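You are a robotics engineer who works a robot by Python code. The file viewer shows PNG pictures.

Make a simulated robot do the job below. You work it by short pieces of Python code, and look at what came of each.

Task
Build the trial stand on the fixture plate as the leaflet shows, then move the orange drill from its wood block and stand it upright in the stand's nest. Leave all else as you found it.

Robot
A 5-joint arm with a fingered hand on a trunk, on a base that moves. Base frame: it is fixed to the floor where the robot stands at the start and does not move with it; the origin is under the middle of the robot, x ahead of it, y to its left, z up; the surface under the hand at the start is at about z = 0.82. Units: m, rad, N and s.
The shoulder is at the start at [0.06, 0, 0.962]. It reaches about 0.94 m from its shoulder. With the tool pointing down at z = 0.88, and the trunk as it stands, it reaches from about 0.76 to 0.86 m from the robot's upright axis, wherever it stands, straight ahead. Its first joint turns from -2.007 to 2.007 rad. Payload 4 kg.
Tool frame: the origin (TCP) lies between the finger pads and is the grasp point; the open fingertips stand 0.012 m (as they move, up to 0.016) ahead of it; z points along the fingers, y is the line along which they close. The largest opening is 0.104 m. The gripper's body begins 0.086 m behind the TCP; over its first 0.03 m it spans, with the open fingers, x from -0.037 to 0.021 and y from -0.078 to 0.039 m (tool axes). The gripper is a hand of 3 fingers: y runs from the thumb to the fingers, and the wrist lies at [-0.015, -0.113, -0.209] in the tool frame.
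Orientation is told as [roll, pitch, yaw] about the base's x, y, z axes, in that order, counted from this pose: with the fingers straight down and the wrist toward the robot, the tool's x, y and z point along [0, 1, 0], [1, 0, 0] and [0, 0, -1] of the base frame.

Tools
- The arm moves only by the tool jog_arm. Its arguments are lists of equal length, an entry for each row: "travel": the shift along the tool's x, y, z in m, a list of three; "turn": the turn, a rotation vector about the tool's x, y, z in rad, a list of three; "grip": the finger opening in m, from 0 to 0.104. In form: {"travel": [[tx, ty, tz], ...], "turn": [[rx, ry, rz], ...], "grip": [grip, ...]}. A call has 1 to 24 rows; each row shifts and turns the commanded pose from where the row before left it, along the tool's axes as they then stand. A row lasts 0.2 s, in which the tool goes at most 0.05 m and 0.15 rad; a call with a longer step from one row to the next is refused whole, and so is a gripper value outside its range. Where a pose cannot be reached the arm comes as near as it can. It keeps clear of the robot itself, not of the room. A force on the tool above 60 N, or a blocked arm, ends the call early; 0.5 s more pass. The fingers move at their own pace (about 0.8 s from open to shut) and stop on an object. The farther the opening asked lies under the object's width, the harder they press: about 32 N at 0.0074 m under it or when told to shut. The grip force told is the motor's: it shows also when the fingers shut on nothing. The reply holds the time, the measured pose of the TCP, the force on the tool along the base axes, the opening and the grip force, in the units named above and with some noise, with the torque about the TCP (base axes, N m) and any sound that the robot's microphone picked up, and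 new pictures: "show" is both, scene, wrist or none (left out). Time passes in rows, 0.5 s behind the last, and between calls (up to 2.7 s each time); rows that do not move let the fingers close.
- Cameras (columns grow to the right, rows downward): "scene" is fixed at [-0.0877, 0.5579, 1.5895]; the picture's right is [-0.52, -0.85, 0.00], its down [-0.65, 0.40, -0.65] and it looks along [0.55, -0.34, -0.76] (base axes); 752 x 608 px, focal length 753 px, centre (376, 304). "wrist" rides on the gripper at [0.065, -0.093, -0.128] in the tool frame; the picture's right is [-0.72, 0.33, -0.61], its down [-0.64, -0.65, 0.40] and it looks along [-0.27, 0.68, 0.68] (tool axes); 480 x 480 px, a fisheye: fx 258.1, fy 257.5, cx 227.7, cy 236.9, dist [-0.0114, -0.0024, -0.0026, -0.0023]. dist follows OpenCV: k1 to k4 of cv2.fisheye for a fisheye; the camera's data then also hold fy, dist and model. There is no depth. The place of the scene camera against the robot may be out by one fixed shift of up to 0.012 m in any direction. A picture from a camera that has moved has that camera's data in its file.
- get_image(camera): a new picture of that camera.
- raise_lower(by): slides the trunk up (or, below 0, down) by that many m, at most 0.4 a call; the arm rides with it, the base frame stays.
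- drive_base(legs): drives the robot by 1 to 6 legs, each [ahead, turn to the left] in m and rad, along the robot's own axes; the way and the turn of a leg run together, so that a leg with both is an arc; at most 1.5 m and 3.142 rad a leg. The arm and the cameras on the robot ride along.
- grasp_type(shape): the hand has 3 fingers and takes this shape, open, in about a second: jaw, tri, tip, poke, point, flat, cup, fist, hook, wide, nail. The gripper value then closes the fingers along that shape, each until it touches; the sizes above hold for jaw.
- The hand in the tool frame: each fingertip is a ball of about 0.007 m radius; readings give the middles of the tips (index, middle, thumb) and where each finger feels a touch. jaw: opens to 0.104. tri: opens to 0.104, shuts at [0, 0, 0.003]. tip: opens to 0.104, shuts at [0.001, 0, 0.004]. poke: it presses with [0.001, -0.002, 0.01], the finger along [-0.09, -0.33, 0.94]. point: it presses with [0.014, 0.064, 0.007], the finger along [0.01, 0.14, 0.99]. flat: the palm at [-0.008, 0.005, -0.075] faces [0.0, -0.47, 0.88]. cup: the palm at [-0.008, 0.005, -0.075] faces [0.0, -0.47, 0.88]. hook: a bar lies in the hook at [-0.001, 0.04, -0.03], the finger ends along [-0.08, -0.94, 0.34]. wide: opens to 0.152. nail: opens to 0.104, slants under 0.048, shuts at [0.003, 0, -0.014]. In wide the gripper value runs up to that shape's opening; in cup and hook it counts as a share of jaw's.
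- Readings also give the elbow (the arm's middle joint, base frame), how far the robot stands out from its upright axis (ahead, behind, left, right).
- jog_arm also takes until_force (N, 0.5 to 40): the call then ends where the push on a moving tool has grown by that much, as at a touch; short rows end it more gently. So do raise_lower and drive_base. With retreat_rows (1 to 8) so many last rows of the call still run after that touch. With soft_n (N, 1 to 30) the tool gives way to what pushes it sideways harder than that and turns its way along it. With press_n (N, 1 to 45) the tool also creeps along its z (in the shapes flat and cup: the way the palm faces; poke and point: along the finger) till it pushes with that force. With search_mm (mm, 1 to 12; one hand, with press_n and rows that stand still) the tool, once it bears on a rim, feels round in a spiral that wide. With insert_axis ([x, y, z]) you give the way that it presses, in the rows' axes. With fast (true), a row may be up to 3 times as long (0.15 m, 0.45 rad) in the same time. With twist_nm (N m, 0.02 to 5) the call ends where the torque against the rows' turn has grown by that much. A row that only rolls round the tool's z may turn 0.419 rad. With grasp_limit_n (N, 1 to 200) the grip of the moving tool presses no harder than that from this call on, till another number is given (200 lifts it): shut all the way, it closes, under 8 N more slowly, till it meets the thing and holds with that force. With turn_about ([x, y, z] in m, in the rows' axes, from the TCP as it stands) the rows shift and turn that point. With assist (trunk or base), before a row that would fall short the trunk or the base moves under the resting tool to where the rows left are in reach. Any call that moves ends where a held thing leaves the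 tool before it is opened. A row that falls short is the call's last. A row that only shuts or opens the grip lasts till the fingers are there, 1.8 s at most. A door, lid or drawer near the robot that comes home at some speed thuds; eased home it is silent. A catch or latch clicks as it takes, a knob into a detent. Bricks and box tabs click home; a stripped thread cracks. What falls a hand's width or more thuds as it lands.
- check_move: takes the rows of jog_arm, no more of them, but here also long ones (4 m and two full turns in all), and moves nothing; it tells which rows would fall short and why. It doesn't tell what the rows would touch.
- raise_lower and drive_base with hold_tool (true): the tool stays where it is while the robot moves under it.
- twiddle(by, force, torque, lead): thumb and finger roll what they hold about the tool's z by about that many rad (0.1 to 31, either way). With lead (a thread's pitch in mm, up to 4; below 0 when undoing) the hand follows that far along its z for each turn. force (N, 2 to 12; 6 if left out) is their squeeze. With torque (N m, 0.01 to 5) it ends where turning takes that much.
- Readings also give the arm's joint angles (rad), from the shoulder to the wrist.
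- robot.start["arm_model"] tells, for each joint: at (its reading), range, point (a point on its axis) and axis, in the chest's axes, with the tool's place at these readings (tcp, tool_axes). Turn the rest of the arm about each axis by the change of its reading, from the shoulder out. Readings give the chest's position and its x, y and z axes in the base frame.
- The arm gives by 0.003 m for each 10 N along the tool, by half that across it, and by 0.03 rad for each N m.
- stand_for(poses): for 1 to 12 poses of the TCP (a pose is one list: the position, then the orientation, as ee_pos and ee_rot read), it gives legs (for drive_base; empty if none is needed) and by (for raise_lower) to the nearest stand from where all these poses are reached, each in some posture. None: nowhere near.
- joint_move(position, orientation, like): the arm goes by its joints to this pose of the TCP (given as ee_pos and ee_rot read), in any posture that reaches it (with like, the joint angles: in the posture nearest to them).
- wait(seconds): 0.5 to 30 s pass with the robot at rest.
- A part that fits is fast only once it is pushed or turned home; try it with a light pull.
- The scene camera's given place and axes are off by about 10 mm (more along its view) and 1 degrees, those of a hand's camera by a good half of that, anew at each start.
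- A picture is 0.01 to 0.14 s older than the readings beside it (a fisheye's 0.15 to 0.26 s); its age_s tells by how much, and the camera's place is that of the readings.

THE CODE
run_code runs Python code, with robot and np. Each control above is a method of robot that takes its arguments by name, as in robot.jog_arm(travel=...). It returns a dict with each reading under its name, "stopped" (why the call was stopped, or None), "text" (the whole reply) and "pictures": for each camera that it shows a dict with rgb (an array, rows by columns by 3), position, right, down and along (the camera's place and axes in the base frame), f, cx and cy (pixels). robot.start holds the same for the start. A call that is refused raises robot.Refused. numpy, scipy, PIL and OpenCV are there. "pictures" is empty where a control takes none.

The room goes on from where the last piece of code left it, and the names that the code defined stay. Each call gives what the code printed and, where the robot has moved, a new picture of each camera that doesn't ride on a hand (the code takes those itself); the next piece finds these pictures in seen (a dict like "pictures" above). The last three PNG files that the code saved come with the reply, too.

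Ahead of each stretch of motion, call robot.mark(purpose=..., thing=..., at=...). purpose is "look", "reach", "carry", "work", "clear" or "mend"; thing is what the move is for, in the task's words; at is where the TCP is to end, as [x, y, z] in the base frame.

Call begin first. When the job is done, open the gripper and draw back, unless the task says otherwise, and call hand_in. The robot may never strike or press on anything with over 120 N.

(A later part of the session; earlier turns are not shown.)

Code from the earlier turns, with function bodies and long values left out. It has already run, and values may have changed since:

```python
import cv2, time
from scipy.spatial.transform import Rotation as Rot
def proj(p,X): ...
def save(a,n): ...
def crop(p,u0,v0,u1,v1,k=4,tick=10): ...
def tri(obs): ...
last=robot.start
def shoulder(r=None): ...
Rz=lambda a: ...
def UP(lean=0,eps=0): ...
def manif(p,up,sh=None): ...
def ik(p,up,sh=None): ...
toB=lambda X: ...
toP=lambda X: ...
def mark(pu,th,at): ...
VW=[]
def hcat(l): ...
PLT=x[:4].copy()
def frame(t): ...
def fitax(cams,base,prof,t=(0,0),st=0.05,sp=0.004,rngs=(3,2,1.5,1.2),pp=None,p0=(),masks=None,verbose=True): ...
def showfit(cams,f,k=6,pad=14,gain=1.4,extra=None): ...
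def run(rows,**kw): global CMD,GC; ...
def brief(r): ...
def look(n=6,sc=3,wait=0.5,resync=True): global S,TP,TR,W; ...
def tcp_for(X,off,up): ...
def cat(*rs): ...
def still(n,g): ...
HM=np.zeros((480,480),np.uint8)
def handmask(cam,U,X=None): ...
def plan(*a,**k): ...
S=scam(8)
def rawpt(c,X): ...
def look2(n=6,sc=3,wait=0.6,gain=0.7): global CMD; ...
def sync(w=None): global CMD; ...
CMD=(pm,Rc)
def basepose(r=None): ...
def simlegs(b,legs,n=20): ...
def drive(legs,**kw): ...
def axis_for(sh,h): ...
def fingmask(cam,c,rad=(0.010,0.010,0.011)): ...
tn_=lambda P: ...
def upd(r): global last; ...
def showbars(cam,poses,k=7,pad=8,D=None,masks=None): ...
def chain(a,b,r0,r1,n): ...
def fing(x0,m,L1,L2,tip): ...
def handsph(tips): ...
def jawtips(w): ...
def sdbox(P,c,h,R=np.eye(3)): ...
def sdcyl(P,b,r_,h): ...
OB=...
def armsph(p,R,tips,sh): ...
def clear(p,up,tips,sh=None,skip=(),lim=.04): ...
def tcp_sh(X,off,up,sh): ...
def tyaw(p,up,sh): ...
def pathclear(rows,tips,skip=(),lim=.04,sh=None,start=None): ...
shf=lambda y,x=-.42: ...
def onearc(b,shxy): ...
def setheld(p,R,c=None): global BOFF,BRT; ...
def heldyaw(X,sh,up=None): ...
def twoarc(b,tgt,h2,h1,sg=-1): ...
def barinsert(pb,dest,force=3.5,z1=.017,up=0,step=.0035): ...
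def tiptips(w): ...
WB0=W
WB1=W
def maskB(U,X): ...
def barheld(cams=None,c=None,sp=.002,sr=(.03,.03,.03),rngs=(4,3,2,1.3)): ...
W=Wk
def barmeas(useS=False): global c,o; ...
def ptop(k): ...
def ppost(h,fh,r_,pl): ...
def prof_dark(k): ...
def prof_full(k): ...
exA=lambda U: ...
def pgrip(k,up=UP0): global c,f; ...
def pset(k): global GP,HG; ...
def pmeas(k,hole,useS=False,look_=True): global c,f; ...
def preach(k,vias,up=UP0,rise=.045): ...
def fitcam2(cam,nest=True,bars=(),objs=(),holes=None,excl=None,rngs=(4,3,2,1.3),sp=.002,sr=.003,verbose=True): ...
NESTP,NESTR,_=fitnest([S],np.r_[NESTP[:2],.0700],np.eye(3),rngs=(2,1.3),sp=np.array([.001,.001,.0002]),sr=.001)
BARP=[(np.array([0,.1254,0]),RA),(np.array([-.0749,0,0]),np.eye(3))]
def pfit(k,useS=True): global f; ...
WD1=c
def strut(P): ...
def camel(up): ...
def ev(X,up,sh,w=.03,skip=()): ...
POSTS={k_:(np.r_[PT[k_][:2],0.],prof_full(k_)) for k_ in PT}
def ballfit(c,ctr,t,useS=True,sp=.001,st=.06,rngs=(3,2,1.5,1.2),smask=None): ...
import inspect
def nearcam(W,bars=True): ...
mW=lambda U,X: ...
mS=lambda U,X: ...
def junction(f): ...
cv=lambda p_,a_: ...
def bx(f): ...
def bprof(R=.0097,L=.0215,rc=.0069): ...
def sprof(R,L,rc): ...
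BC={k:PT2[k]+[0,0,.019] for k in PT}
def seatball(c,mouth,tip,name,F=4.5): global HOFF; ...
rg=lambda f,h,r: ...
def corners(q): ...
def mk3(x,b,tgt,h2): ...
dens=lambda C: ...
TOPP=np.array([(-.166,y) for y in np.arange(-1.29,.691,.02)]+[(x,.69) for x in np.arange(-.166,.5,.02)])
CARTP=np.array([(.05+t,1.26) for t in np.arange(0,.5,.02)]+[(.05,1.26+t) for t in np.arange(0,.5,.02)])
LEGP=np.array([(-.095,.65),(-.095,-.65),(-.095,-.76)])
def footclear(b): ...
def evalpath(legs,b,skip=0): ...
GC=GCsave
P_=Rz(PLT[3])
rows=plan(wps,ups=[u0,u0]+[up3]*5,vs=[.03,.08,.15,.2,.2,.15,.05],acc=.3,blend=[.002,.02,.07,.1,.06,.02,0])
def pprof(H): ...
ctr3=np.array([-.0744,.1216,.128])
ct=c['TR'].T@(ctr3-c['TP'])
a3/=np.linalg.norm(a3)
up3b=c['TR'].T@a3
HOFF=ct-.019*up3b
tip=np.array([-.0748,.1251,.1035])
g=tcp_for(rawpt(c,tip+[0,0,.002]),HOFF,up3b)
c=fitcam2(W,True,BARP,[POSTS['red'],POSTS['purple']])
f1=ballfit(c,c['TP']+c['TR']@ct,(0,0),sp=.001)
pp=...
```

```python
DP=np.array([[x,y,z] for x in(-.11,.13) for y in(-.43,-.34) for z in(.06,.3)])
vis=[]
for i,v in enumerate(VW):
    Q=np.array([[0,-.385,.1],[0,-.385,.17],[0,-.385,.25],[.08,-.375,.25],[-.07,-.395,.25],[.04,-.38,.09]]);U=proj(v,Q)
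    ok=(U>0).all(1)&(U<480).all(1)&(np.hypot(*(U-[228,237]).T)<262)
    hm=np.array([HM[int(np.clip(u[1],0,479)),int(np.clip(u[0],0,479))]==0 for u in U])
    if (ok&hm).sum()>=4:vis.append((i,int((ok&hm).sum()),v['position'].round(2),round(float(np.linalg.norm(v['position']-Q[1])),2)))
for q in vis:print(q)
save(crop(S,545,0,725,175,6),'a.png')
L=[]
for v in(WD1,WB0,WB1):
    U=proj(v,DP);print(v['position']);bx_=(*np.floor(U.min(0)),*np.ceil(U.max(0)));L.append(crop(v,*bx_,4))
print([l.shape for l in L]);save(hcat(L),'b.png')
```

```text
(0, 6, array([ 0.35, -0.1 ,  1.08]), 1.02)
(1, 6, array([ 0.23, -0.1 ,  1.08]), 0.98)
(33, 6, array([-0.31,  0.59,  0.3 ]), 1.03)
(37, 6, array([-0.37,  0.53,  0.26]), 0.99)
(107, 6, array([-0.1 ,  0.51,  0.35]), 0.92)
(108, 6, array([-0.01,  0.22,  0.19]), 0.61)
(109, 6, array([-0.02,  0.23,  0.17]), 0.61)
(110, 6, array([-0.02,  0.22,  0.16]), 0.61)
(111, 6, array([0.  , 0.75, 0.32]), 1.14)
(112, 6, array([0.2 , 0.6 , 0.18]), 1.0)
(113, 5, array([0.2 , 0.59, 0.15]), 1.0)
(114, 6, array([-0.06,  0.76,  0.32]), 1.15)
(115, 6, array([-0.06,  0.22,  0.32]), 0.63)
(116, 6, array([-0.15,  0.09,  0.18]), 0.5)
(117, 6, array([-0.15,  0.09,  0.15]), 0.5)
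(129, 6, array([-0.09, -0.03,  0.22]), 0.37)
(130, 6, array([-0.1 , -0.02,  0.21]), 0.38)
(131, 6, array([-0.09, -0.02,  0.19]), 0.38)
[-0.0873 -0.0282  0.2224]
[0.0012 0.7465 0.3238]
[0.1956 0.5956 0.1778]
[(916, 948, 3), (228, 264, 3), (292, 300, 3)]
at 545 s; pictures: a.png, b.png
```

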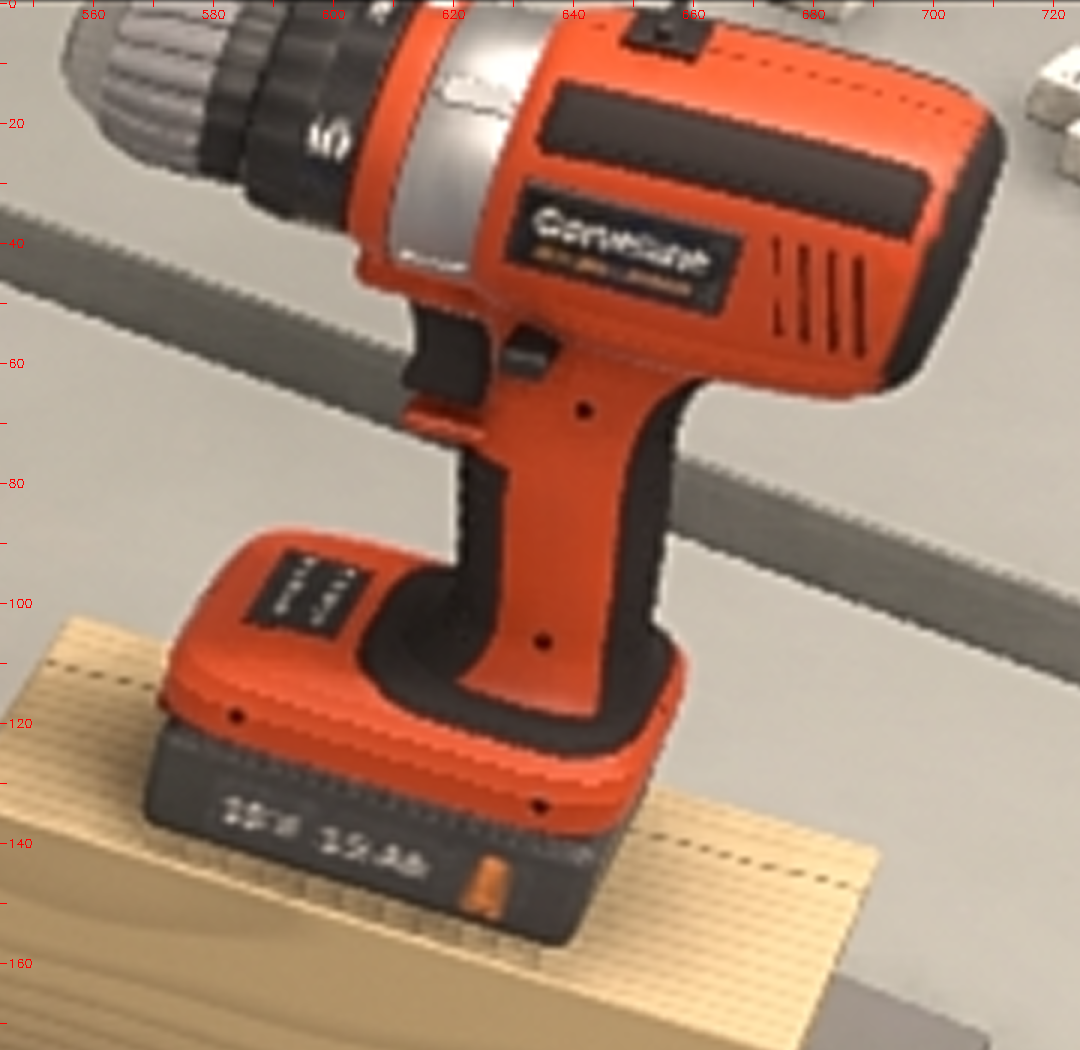

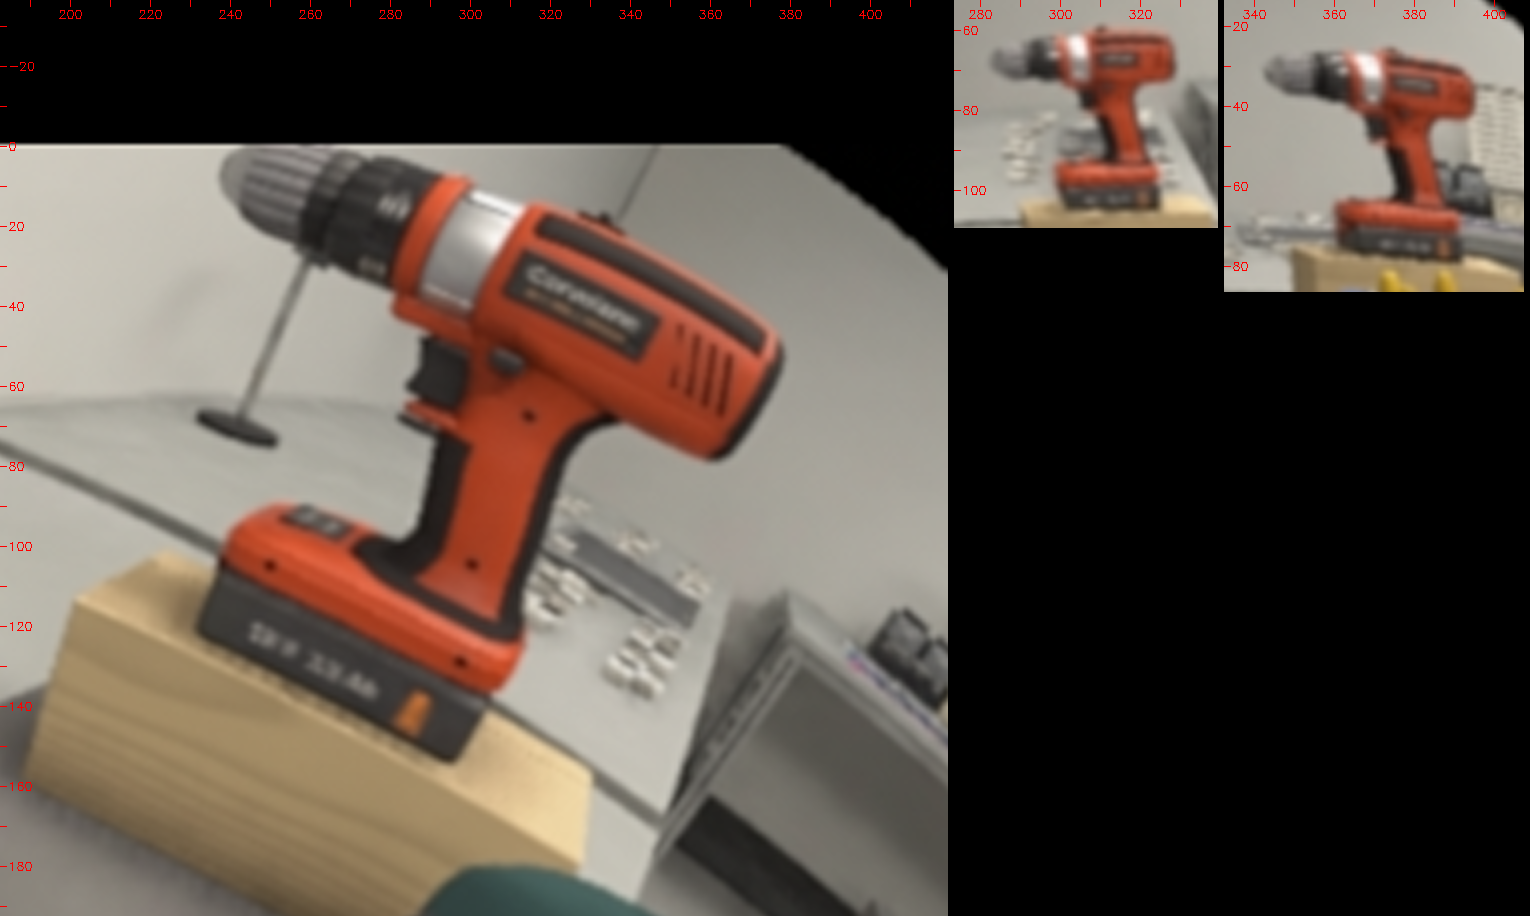

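```python
FE=dict(s1=((641.7,68),(314.5,67.3)),s2=((634.8,106.3),(300.2,104.6)),f1=((583.7,118.9),(249.8,104.8)),f2=((634.3,133.8),(297.5,129)),bF=((569,136),(232,121.5)),bR=((638,156.5),(295.5,154)),latch=((625.5,147.5),(285.7,142.5)),lTL=((632,29.5),(313,26)),lTR=((668.5,39),(348,43)),lBR=((664.5,52),(343,54)),lBL=((628,42),(308,36.5)),rev=((632.5,59),(309,54.5)),slider=((655.5,5),(331,17.5)),kFL=((None),(201,114)),)
FP={}
for k,(a,b_) in FE.items():
    if a is None:continue
    FP[k],e=tri([(S,a),(WD1,b_)]);print(k,FP[k],e)
def rect(cam,o,ex,ez,xr,zr,s=3000):
    xs=np.arange(xr[0],xr[1],1/s);zs_=np.arange(zr[1],zr[0],-1/s);X=o+xs[None,:,None]*ex+zs_[:,None,None]*ez
    U=proj(cam,X.reshape(-1,3)).reshape(len(zs_),len(xs),2).astype(np.float32);im=cv2.remap(cam['rgb'],U[...,0],U[...,1],cv2.INTER_CUBIC)
    for x in np.arange(np.ceil(xr[0]/.02)*.02,xr[1],.02):
        j=int((x-xr[0])*s);im[::4,j]=(0,0,255);cv2.putText(im,'%d'%round(x*1e3),(j+2,12),0,.4,(0,0,255))
    for z in np.arange(np.ceil(zr[0]/.02)*.02,zr[1],.02):
        j=min(int((zr[1]-z)*s),len(zs_)-1);im[j,::4]=(0,0,255);cv2.putText(im,'%d'%round(z*1e3),(2,j-2),0,.4,(0,0,255))
    return im
a=.163;ex=np.array([np.cos(a),np.sin(a),0]);ey=np.array([-np.sin(a),np.cos(a),0]);o=np.array([-.002,-.384,.071])
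for k,q in FP.items():print(k,np.array([(q-o)@ex,(q-o)@ey,q[2]-o[2]]).round(4))
save(hcat([rect(WD1,o,ex,np.array([0,0,1.]),(-.12,.15),(-.01,.24)),rect(S,o,ex,np.array([0,0,1.]),(-.12,.15),(-.01,.24))]),'a.png')
L=[]
for v in(VW[0],VW[1],VW[108]):
    U=proj(v,DP);bx_=(*np.floor(U.min(0)),*np.ceil(U.max(0)));L.append(crop(v,*bx_,6))
save(hcat(L),'b.png')
```

```text
s1 [-0.0174 -0.3683  0.196 ] [0.0001, 0.0001]
s2 [-0.0229 -0.3706  0.1397] [0.0001, 0.0001]
f1 [ 0.0308 -0.341   0.1128] [0.0, 0.0]
f2 [-0.0381 -0.3526  0.1127] [0.0001, 0.0001]
bF [ 0.0453 -0.3404  0.0781] [0.0, 0.0]
bR [-0.0515 -0.3571  0.0783] [0.0001, 0.0001]
latch [-0.0324 -0.3538  0.0864] [0.0003, 0.0003]
lTL [ 0.0045 -0.3562  0.2467] [0.0001, 0.0001]
lTR [-0.0405 -0.3613  0.2476] [0.0, 0.0]
lBR [-0.0414 -0.36    0.2311] [0.0003, 0.0003]
lBL [ 0.0043 -0.3549  0.2305] [0.0003, 0.0003]
rev [-0.0058 -0.359   0.2088] [0.0001, 0.0001]
slider [-0.0058 -0.3815  0.2716] [0.0017, 0.0017]
s1 [-0.0126  0.018   0.125 ]
s2 [-0.0184  0.0167  0.0687]
f1 [0.0393 0.0371 0.0418]
f2 [-0.0306  0.0368  0.0417]
bF [0.0537 0.0354 0.0071]
bR [-0.0444  0.0346  0.0073]
latch [-0.0251  0.0347  0.0154]
lTL [0.0109 0.0264 0.1757]
lTR [-0.0343  0.0286  0.1766]
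lBR [-0.035   0.0301  0.1601]
lBL [0.0109 0.0277 0.1595]
rev [0.0003 0.0253 0.1378]
slider [-0.0033  0.0031  0.2006]
at 545 s; pictures: a.png, b.png
```

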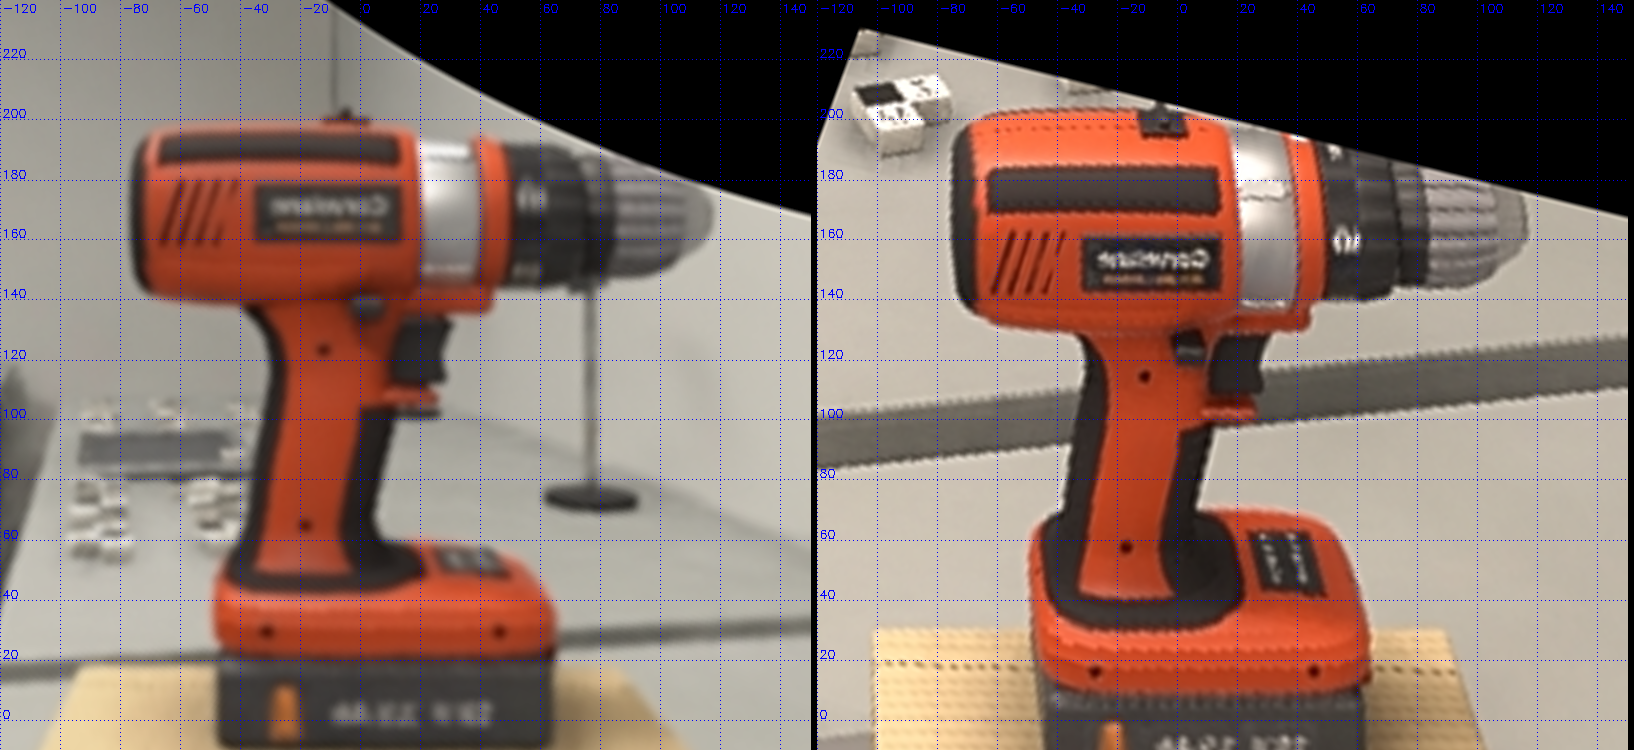

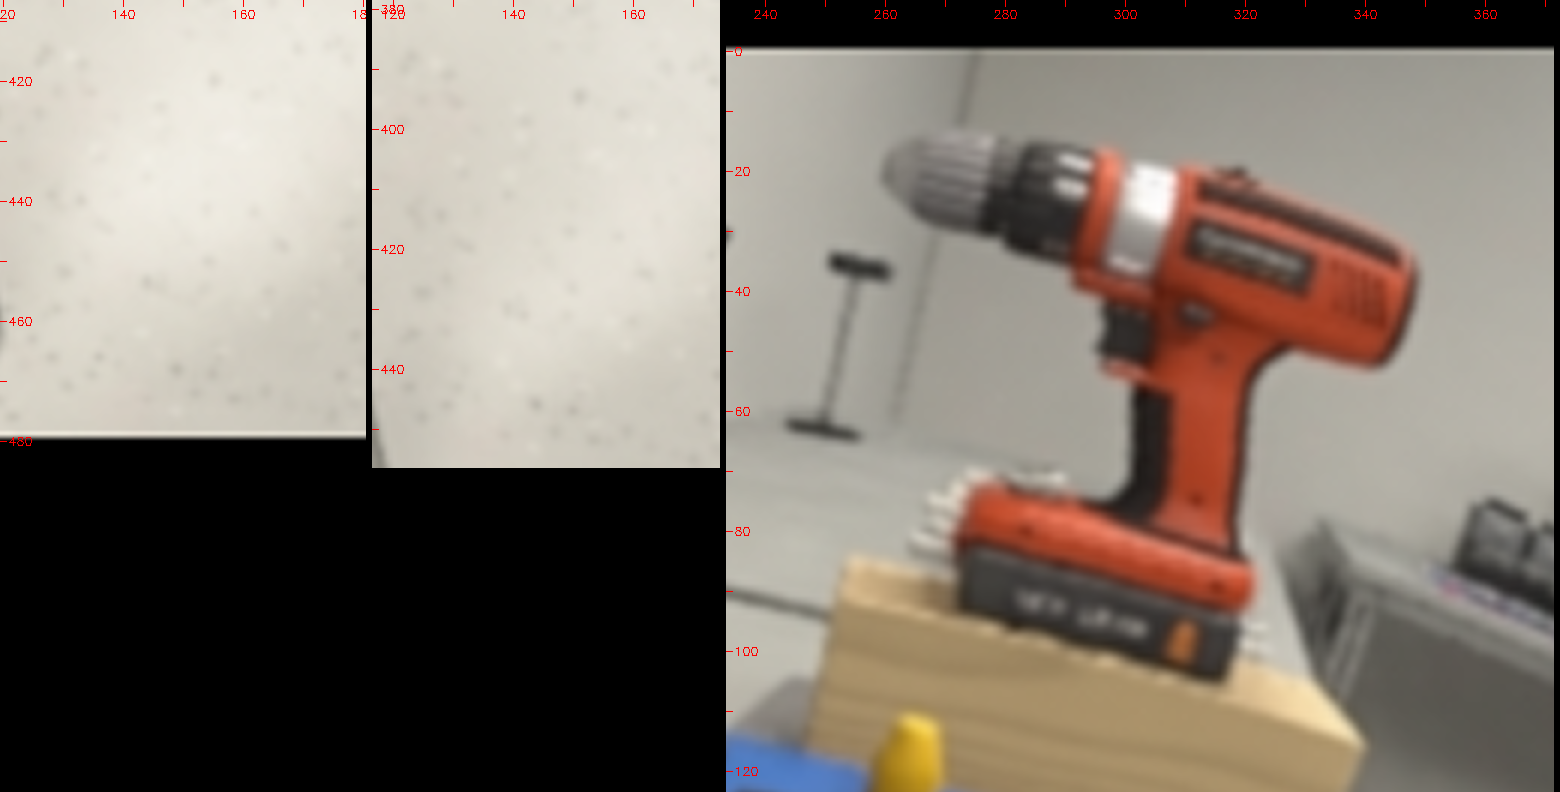

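```python
OB['ballG']=lambda P:np.linalg.norm(P-BC['green'],axis=1)-.0105
DO=np.array([-.002,-.383,.071]);DA=np.radians(9.6)
def rbox(P,c,h,r):
    q=abs(P-c)-(np.array(h)-r);return np.linalg.norm(np.maximum(q,0),axis=1)+np.minimum(q.max(1),0)-r
DPARTS=dict(housing=([-.014,0,.168],[.062,.028,.0295],.018),chuck=([.08,0,.168],[.038,.023,.023],.02),slider=([-.005,0,.199],[.008,.006,.004],.001),button=([0,0,.138],[.005,.025,.0045],.001),trigger=([.02,0,.122],[.011,.008,.013],.002),handle=([-.013,0,.098],[.024,.0165,.045],.012),foot=([.006,0,.031],[.054,.036,.028],.008))
def dclear(p,R,w,sh,o=None,Rd=None):
    o=DO if o is None else o;Rd=Rz(DA) if Rd is None else Rd
    P,r_=armsph(p,R,jawtips(w),sh);Q=(P-o)@Rd
    return {k:(round((rbox(Q,*v)-r_).min()*1e3),int((rbox(Q,*v)-r_).argmin())) for k,v in DPARTS.items()}
def pinchyaw(p,up,sh):
    y=(Rz(PLT[3]).T@manif(p,up,sh))[:,1];return np.arctan2(y[1],y[0])
from scipy.optimize import brentq
GD=np.array([-.001,0,.0035])     # middle of the three tips
for be in(18,22,25,30):
    up=UP(be,0);Xg=DO+Rz(DA)@[.006,0,.154]
    for shx in(-.44,-.475):
        zs=.117+.22
        f=lambda y:pinchyaw(tcp_sh(Xg,GD,up,toB([shx,y,zs])),up,toB([shx,y,zs]))-(DA-np.pi/2)
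        y=brentq(f,-.2,.8);sh=toB([shx,y,zs]);p=tcp_sh(Xg,GD,up,sh)
        Xn=np.array([NESTP[0],NESTP[1],.071+.154-.004])
        f=lambda y:pinchyaw(tcp_sh(Xn,GD,up,toB([shx,y,zs])),up,toB([shx,y,zs]))
        y2=brentq(f,-.8,.2);sh2=toB([shx,y2,zs]);p2=tcp_sh(Xn,GD,up,sh2)
        print(be,shx,'pick y %.3f'%y,ik(p,up,sh),ik(p+[0,0,.09],up,sh),'place y %.3f'%y2,ik(p2,up,sh2))
    print('   ',dclear(p,manif(p,up,sh),.085,sh),dclear(p,manif(p,up,sh),.05,sh))
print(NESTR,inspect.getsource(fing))
```

```text
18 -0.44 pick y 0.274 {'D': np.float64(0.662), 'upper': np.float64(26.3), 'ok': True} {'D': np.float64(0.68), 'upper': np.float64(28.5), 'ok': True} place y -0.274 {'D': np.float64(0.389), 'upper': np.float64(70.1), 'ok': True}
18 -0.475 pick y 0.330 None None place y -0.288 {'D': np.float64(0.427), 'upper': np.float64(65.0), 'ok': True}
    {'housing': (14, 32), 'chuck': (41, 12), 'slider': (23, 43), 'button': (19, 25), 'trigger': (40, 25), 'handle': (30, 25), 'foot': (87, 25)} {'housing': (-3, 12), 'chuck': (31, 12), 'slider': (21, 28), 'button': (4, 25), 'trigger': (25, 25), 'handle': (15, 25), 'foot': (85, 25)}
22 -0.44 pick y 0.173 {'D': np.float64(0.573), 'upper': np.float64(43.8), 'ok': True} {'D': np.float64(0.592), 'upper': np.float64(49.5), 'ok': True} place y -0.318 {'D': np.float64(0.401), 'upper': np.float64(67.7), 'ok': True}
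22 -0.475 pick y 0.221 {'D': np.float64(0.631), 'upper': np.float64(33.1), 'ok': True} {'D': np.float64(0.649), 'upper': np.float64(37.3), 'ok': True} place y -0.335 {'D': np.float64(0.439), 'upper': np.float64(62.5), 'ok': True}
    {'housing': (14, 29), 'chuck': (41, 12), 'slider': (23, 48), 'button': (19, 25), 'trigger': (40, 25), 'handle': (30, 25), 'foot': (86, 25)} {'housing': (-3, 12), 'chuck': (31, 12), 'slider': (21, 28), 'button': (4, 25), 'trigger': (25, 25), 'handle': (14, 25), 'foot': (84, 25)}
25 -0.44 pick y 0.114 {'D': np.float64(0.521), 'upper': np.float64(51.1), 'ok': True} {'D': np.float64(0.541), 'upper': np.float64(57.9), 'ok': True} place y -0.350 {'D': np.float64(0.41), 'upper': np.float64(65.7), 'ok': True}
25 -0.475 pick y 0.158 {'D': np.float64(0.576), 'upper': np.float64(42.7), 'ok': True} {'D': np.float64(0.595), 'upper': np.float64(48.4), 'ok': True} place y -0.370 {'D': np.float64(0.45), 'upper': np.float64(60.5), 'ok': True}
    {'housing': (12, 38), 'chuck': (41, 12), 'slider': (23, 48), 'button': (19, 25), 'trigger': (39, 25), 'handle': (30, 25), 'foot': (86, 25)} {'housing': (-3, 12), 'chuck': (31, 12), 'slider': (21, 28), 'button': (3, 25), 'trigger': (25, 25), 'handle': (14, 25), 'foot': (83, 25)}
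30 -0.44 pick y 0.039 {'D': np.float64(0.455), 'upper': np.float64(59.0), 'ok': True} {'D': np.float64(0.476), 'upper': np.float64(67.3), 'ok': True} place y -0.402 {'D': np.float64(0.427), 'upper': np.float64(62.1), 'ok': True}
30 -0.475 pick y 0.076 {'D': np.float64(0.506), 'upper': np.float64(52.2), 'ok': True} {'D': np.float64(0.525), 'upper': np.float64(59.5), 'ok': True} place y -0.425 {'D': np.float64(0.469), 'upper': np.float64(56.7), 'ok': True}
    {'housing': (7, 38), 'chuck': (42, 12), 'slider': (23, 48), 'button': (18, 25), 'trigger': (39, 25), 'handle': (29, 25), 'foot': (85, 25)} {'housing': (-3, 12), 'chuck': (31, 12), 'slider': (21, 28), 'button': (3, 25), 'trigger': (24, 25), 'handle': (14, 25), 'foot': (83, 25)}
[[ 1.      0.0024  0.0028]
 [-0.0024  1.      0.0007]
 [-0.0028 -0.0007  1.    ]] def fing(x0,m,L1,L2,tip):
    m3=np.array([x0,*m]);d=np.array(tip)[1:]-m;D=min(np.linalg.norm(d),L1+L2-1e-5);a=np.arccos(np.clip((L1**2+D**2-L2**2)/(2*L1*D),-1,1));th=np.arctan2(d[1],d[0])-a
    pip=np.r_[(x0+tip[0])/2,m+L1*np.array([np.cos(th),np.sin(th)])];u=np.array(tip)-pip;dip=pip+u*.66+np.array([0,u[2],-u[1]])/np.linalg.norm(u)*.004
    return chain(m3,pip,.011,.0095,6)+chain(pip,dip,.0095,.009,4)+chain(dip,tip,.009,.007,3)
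at 545 s; pictures: none, as the robot has not moved
```

```python
seenb=[];L=[]
for i,v in enumerate(VW):
    if 'S' not in v or i<2:continue
    try:bp=basepose(v['raw']['r'])
    except Exception:continue
    if any(np.linalg.norm(bp-q)<.08 for q in seenb):continue
    seenb.append(bp);zc=toP(v['raw']['r']['chest position'])[2];print(i,bp[:2],np.degrees(bp[2]).round(),round(zc,2),v['raw']['r']['stands out'])
    pts=np.array([[0,.326,zc],[0,-.326,zc],[0,0,zc]])@Rz(bp[2]).T+np.r_[bp[:2],0];U=proj(v['S'],pts)
    if ((U>0)&(U<[752,608])).all(1).any():
        im=v['S']['rgb'].copy()
        for z_,col in((zc,(0,255,0)),(-.02,(255,0,0)),(-.7,(0,0,255))):
            C=np.array([[.1,.326,z_],[-.1,.326,z_],[-.1,-.326,z_],[.1,-.326,z_],[.1,.326,z_]])@Rz(bp[2]).T+np.r_[bp[:2],0]
            cv2.polylines(im,[proj(v['S'],C).round().astype(np.int32)],False,col,1)
        cv2.putText(im,str(i),(5,25),0,1,(255,0,0),2);L.append(cv2.resize(im,None,fx=.62,fy=.62,interpolation=cv2.INTER_AREA))
print(len(L));L=L[:12]
while len(L)%4:L.append(L[0]*0)
save(np.vstack([np.hstack(L[i:i+4]) for i in range(0,len(L),4)]),'a.png')
```

```text
6 [-0.5109  0.0047] -21.0 0.12 [0.454, 0.286, 0.632, 0.326]
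38 [-0.5394 -0.013 ] -65.0 0.12 [0.286, 0.286, 0.554, 0.326]
54 [-0.4577 -0.189 ] -65.0 0.12 [0.425, 0.286, 0.748, 0.326]
100 [-0.5677  0.0515] -26.0 0.12 [0.378, 0.286, 0.635, 0.326]
104 [-0.4773  0.0184] -15.0 0.12 [0.595, 0.286, 0.663, 0.326]
107 [-0.4748  0.8502] -93.0 0.12 [0.46, 0.286, 0.443, 0.326]
111 [-0.3601  1.1127] -104.0 0.12 [0.404, 0.286, 0.549, 0.326]
115 [-0.4937  0.3879] -75.0 0.12 [0.414, 0.286, 0.481, 0.326]
143 [-0.2216  0.9977] -49.0 0.12 [0.582, 0.286, 0.326, 0.326]
2
at 545 s; pictures: a.png
```

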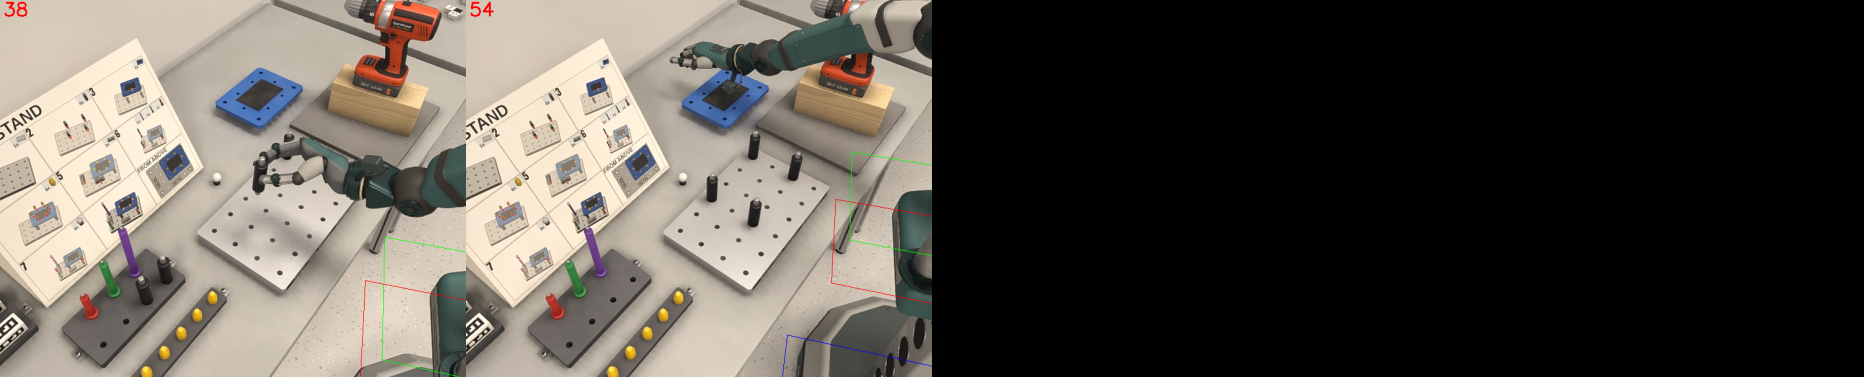

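```python
def footclear(b):
    R=Rz(-b[2])[:2,:2]
    def sd(Q,hx,hy):
        q=abs((Q-b[:2])@R.T)-[hx,hy];return (np.linalg.norm(np.maximum(q,0),axis=1)+np.minimum(q.max(1),0)).min()
    ci=lambda Q:np.linalg.norm(Q-b[:2],axis=1).min()-.29
    return dict(leg=ci(LEGP)-.025,cart=min(sd(CARTP,.1,.326),ci(CARTP)),top=sd(TOPP,.13,.245))
b=basepose();upD=UP(22,0);hP=np.radians(-120);tgt=axis_for((-.475,.221),hP);print(b,tgt)
best=[]
for d0 in(0,-.05,-.1,-.15):
  for ht in(-125,-135,-145,-155,-165):
    for hm in(-95,-85,-75,-65):
        l0=[[d0,0],[0,np.radians(ht)-b[2]]];q=simlegs(b,l0,4)[-1]
        legs=l0+twoarc(q,tgt,hP,np.radians(hm))
        if min(legs[2][0],legs[3][0])<0.1:continue
        o,P=evalpath(legs,b,0);best.append((min(o['leg'],o['cart'],o['top']+.02,.045),-sum(abs(l[0])+.2*abs(l[1]) for l in legs),legs,o))
best.sort(key=lambda q:(round(q[0],3),q[1]),reverse=True)
for q in best[:8]:print(round(q[0],3),round(q[1],2),[(round(float(l[0]),3),round(np.degrees(l[1]))) for l in q[2]],{k:round(float(v),3) for k,v in q[3].items()})
p=CMD[0];u0=CMD[1].T@[0,0,1];GCsave=GC;GC=.034
rowsR=plan([p+P_@[.006,.01,.035],toB([-.02,.28,.22]),toB([.116,.526,.25])],ups=[u0,UP(-25,-8),upD],vs=[.08,.2,.22],acc=.4,blend=[.015,.08,0]);GC=GCsave
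print(len(rowsR['grip']),pathclear(cat(still(1,.034),rowsR),tiptips),robot.check_move(**{k:v[:24] for k,v in rowsR.items()})['text'],np.linalg.norm(rowsR['turn'],axis=1).max())
```

```text
[-0.2217  0.9977 -0.8579] [-0.445  0.273]
0.017 -1.54 [(-0.05, 0), (0.0, -86), (0.718, 60), (0.104, -45)] {'leg': 0.031, 'cart': 0.037, 'top': -0.003}
0.017 -1.71 [(0.0, 0), (0.0, -106), (0.707, 90), (0.131, -55)] {'leg': 0.048, 'cart': 0.043, 'top': -0.003}
0.013 -1.79 [(-0.15, 0), (0.0, -86), (0.723, 70), (0.177, -55)] {'leg': 0.055, 'cart': 0.051, 'top': -0.007}
0.01 -1.54 [(0.0, 0), (0.0, -96), (0.624, 70), (0.18, -45)] {'leg': 0.015, 'cart': 0.039, 'top': -0.01}
0.007 -1.78 [(-0.1, 0), (0.0, -96), (0.617, 80), (0.262, -55)] {'leg': 0.046, 'cart': 0.048, 'top': -0.013}
0.004 -1.79 [(-0.05, 0), (0.0, -106), (0.581, 90), (0.282, -55)] {'leg': 0.038, 'cart': 0.042, 'top': -0.016}
0.003 -1.8 [(0.0, 0), (0.0, -116), (0.57, 100), (0.282, -55)] {'leg': 0.038, 'cart': 0.042, 'top': -0.017}
-0.009 -1.87 [(-0.05, 0), (0.0, -116), (0.468, 100), (0.406, -55)] {'leg': -0.002, 'cart': 0.04, 'top': -0.029}
16 {'green': (13, 37, 0), 'ballG': (5, 12, 0)} every row is in reach
fingertips at the last pose, as now bent (base frame): [[0.292, 0.695, 1.09], [0.256, 0.697, 1.145], [0.28, 0.72, 1.091]] 0.121215434378694
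at 545 s; pictures: scene
```

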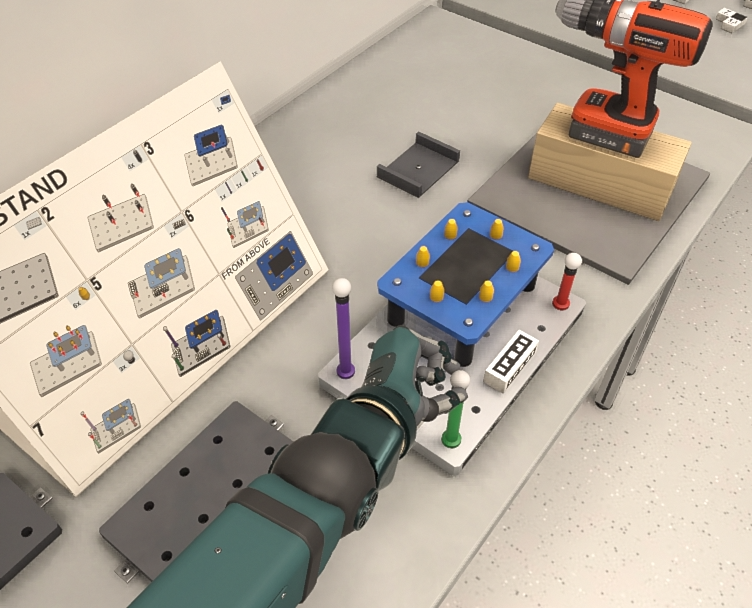

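```python
hP=np.radians(-97);Xg=DO+Rz(DA)@[.006,0,.154];zs=.117+.22
def pickY(shx,Xg,psi,lo=-.2,hi=.8):return brentq(lambda y:pinchyaw(tcp_sh(Xg,GD,upD,toB([shx,y,zs])),upD,toB([shx,y,zs]))-psi,lo,hi)
yP=pickY(-.478,Xg,DA-np.pi/2);tgt=axis_for((-.478,yP),hP);print(yP,tgt)
best=[]
for d0 in(0,-.06,-.12,-.18):
  for ht in(-120,-125,-130,-135,-140,-145,-155):
    for hm in(-105,-97,-90,-85,-80,-75):
        l0=[[d0,0],[0,np.radians(ht)-b[2]]];q=simlegs(b,l0,4)[-1]
        legs=l0+twoarc(q,tgt,hP,np.radians(hm))
        if min(legs[2][0],legs[3][0])<0.1:continue
        o,P=evalpath(legs,b,0);best.append((min(o['leg'],o['cart']+.01,o['top']+.02,.05),-sum(abs(l[0])+.2*abs(l[1]) for l in legs),legs,o))
best.sort(key=lambda q:(round(q[0],3),q[1]),reverse=True)
for q in best[:8]:print(round(q[0],3),round(q[1],2),[(round(float(l[0]),3),round(np.degrees(l[1]))) for l in q[2]],{k:round(float(v),3) for k,v in q[3].items()})
```

```text
0.22511550163333563 [-0.4707  0.2847]
0.05 -1.41 [(-0.12, 0), (0.0, -76), (0.66, 40), (0.179, -12)] {'leg': 0.052, 'cart': 0.049, 'top': 0.044}
0.05 -1.45 [(-0.12, 0), (0.0, -81), (0.565, 45), (0.279, -12)] {'leg': 0.055, 'cart': 0.05, 'top': 0.045}
0.05 -1.46 [(-0.18, 0), (0.0, -71), (0.593, 35), (0.279, -12)] {'leg': 0.055, 'cart': 0.051, 'top': 0.045}
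0.05 -1.49 [(-0.12, 0), (0.0, -86), (0.496, 50), (0.353, -12)] {'leg': 0.055, 'cart': 0.051, 'top': 0.043}
0.05 -1.49 [(-0.12, 0), (0.0, -81), (0.696, 50), (0.153, -17)] {'leg': 0.055, 'cart': 0.05, 'top': 0.045}
0.05 -1.5 [(-0.18, 0), (0.0, -76), (0.491, 40), (0.385, -12)] {'leg': 0.052, 'cart': 0.051, 'top': 0.042}
0.05 -1.52 [(-0.12, 0), (0.0, -91), (0.444, 55), (0.41, -12)] {'leg': 0.05, 'cart': 0.05, 'top': 0.041}
0.05 -1.53 [(-0.12, 0), (0.0, -86), (0.611, 55), (0.244, -17)] {'leg': 0.055, 'cart': 0.051, 'top': 0.046}
at 545 s; pictures: none, as the robot has not moved
```

```python
mark('clear','white marker ball on the green post',toB([.116,.526,.25]));r=run(cat(still(1,.034),rowsR))
assert not r['stopped']
look(wait=0,n=3);Sfin=S;save(crop(S,300,180,620,490,4),'a.png')
mark('reach','orange drill',toB(Xg))
legs=best[0][2];drive(legs[:2]);legs2=twoarc(basepose(),tgt,hP,np.radians(-85));print(legs2,evalpath(legs2,basepose())[0])
if min(evalpath(legs2,basepose())[0].values())>.03 and min(l[0] for l in legs2)>0:
    drive(legs2);look();save(cv2.resize(W['rgb'],None,fx=2,fy=2,interpolation=cv2.INTER_CUBIC),'w.png')
```

```text
t 549.5 P [0.1157 0.524  0.2484] up [ 0.37   0.003 -0.929] F [ 0.2  0.5 -0.5] w 0.0363 0.1 stop None
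t 553.9 P [-0.6671  0.6367  0.2475] up [ 0.375 -0.    -0.927] F [-0.3 -0.3 -0.5] w 0.0363 0.1 stop None
base [-0.3021  1.0897] -123.6 shoulder [-0.3353  1.0398  0.1169]
[[np.float64(0.6837510771499772), np.float64(0.6743664561333511)], [np.float64(0.15533764772471048), np.float64(-0.2094395102393194)]] {'leg': np.float64(0.05030527256600855), 'cart': np.float64(0.10107558109065379), 'top': np.float64(0.0427955768569534)}
t 559.2 P [-0.5797 -0.2764  0.2488] up [ 0.374 -0.001 -0.927] F [ 0.   0.  -0.3] w 0.0363 0.1 stop None
base [-0.4629  0.2923] -96.3 shoulder [-0.4695  0.2327  0.1168]
at 560 s; pictures: scene, a.png, w.png
```

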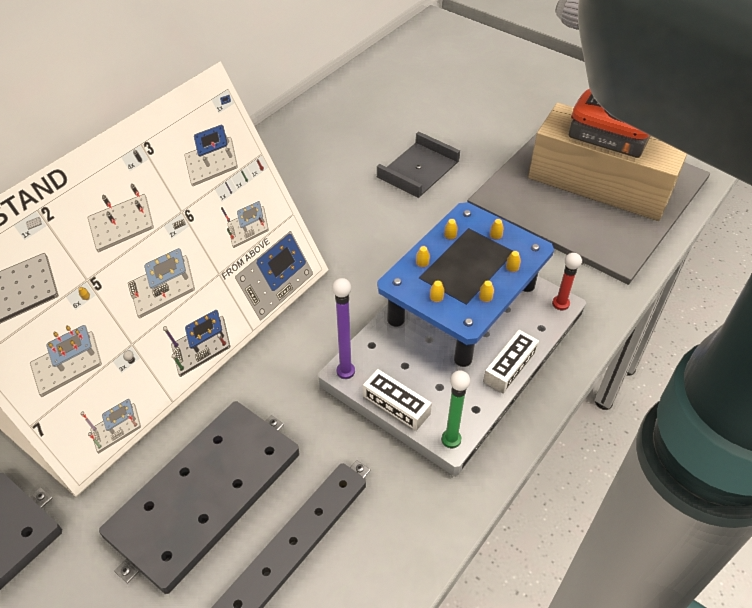

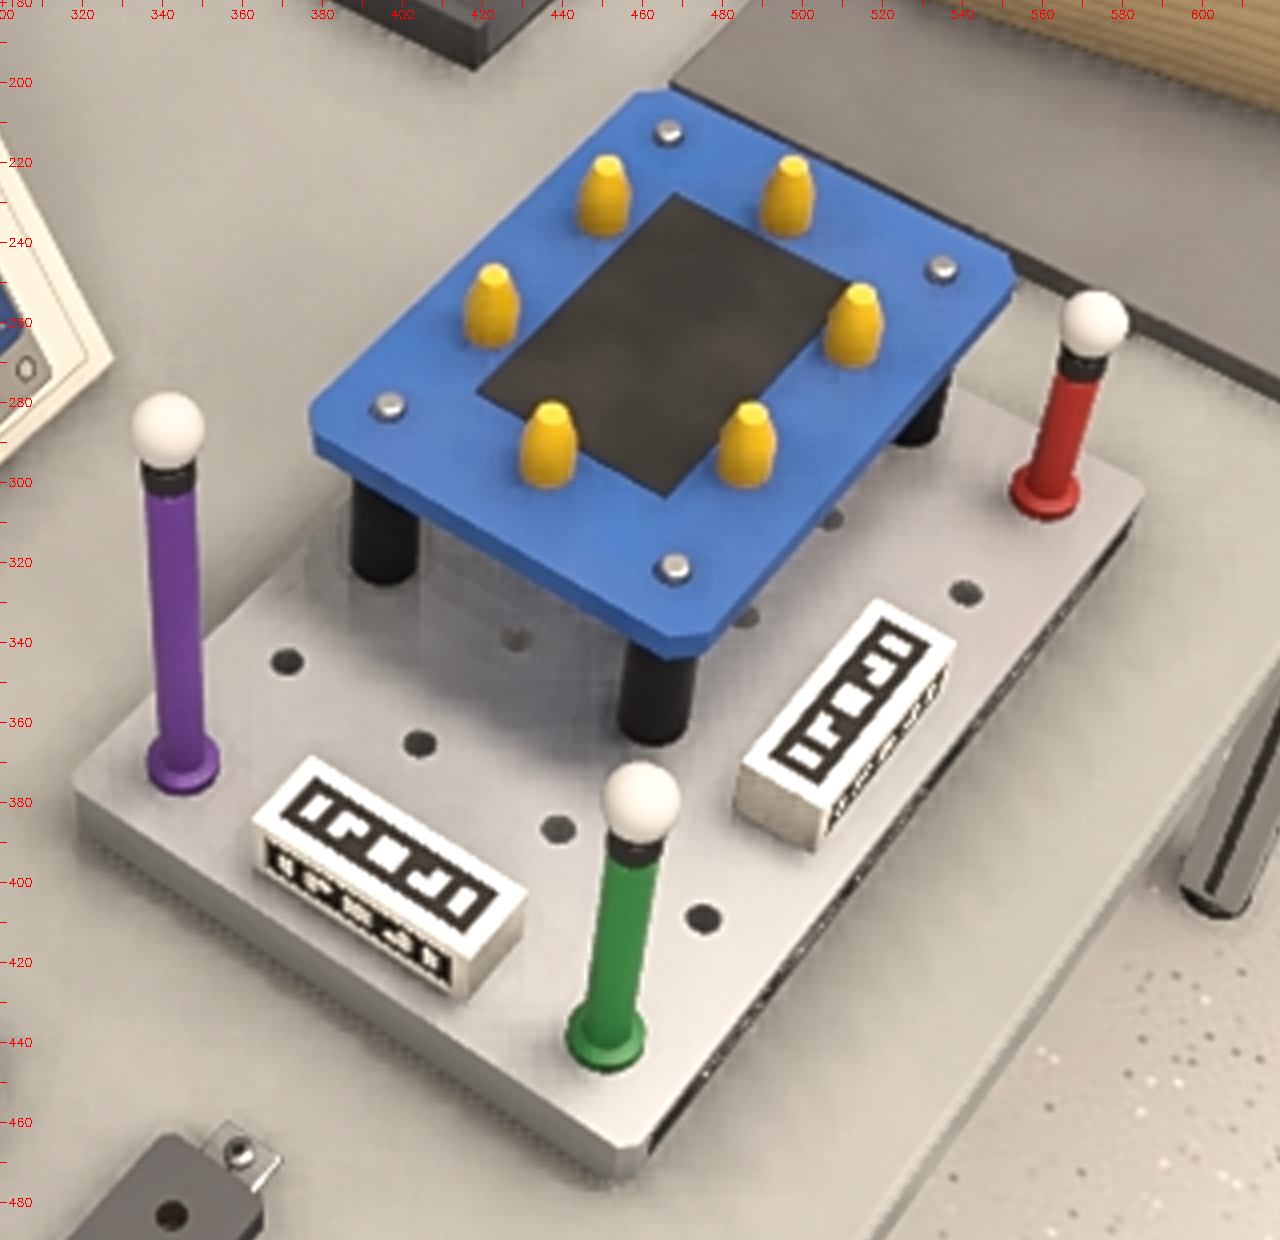

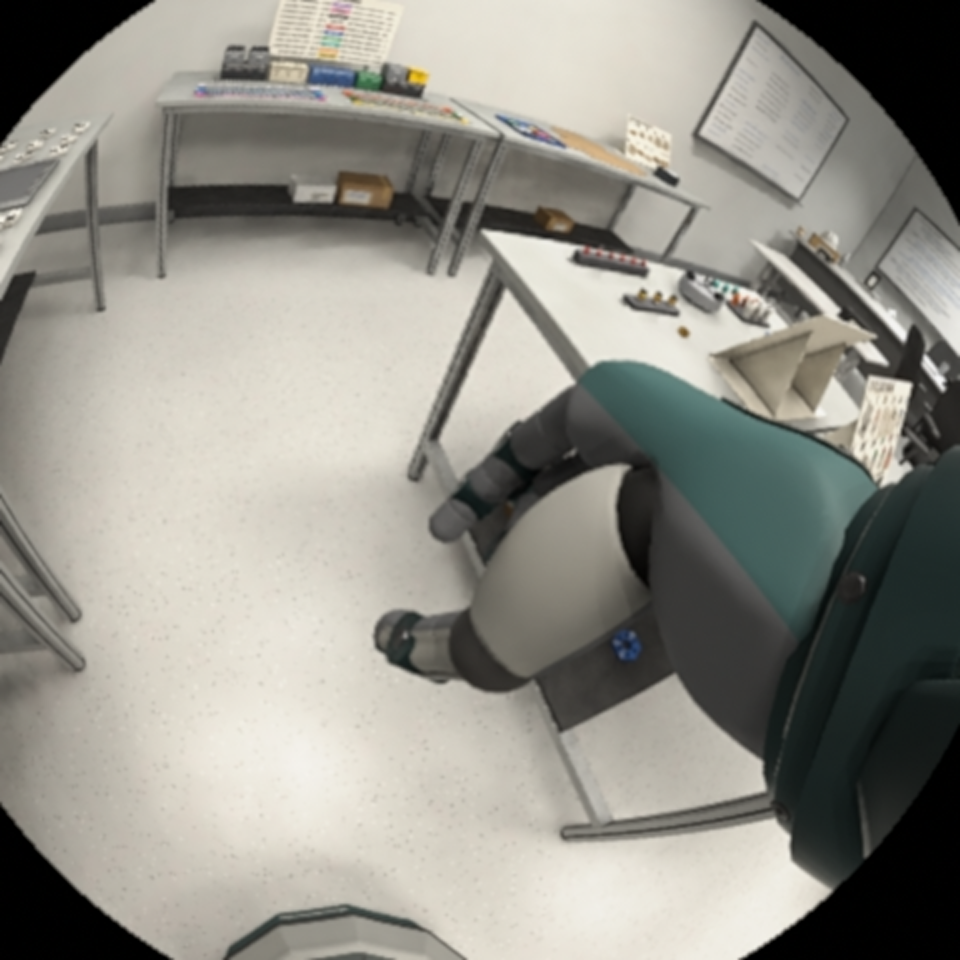

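```python
mark('reach','orange drill',toB(Xg))
upd(robot.grasp_type(shape='jaw'));GC=.104
upd(robot.raise_lower(by=.22));sync();brief(last);sh=shoulder();print(toP(sh),last['fingertips'])
f=lambda be:pinchyaw(tcp_sh(Xg,GD,UP(be,0),sh),UP(be,0),sh)-(DA-np.pi/2)
be=brentq(f,10,40);upD=UP(be,0);print('lean',be)
gD=tcp_for(Xg,GD,upD)
def chk(p,up):
    R=manif(p,up);return robot.check_move(travel=[(CMD[1].T@(p-CMD[0])).tolist()],turn=[Rot.from_matrix(CMD[1].T@R).as_rotvec().tolist()],grip=[GC])['text'].split('\n')[0][:260]
print(chk(gD,upD),chk(gD+[0,0,.09],upD))
b=basepose()
for j1 in(75,85,90,95,100):
    for z in(.22,.29):
        a=b[2]+np.radians(j1+3);q=toP(sh)+.575*np.array([np.cos(a),np.sin(a),0]);q[2]=z
        p=toB(q);R=manif(p,upD)
        # two rows so that the long row is tested at its end
        print(j1,z,chk(p,upD))
```

```text
t 564.0 P [-0.5795 -0.2771  0.4677] up [ 0.374  0.    -0.927] F [ 0.  -0.2 -0.4] w 0.1039 0.1 stop None
[-0.4684  0.2339  0.3359] [[0.0063, 0.0589, 0.0034], [-0.0113, 0.0592, 0.0039], [-0.0001, -0.0594, 0.002]]
lean 21.08076146966668
would fall short: row 1 (row 1: the arm can't take that pose from this posture; short by 0.543 m and 0.75 rad; another posture of the arm reaches the last pose; with assist the robot looks for a place from which the rows are in reach) would fall short: row 1 (row 1: the arm can't take that pose from this posture; short by 0.519 m and 0.75 rad; another posture of the arm reaches the last pose; with assist the robot looks for a place from which the rows are in reach)
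75 0.22 would fall short: row 1 (row 1: the arm can't take that pose from this posture; short by 0.666 m and 1.292 rad; another posture of the arm reaches the last pose; with assist the robot looks for a place from which the rows are in reach)
75 0.29 would fall short: row 1 (row 1: the arm can't take that pose from this posture; short by 0.649 m and 1.292 rad; another posture of the arm reaches the last pose; with assist the robot looks for a place from which the rows are in reach)
85 0.22 would fall short: row 1 (row 1: the arm can't take that pose from this posture; short by 0.779 m and 1.553 rad; another posture of the arm reaches the last pose; with assist the robot looks for a place from which the rows are in reach)
85 0.29 would fall short: row 1 (row 1: the arm can't take that pose from this posture; short by 0.762 m and 1.553 rad; another posture of the arm reaches the last pose; with assist the robot looks for a place from which the rows are in reach)
90 0.22 would fall short: row 1 (row 1: the arm can't take that pose from this posture; short by 0.823 m and 1.658 rad; another posture of the arm reaches the last pose; with assist the robot looks for a place from which the rows are in reach)
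90 0.29 would fall short: row 1 (row 1: the arm can't take that pose from this posture; short by 0.807 m and 1.658 rad; another posture of the arm reaches the last pose; with assist the robot looks for a place from which the rows are in reach)
95 0.22 would fall short: row 1 (row 1: the arm can't take that pose from this posture; short by 0.853 m and 1.745 rad; another posture of the arm reaches the last pose; with assist the robot looks for a place from which the rows are in reach)
95 0.29 would fall short: row 1 (row 1: the arm can't take that pose from this posture; short by 0.847 m and 1.763 rad; another posture of the arm reaches the last pose; with assist the robot looks for a place from which the rows are in reach)
100 0.22 would fall short: row 1 (row 1: the arm can't take that pose from this posture; short by 0.891 m and 1.85 rad; another posture of the arm reaches the last pose; with assist the robot looks for a place from which the rows are in reach)
100 0.29 would fall short: row 1 (row 1: the arm can't take that pose from this posture; short by 0.876 m and 1.85 rad; another posture of the arm reaches the last pose; with assist the robot looks for a place from which the rows are in reach)
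at 564 s; pictures: scene
```

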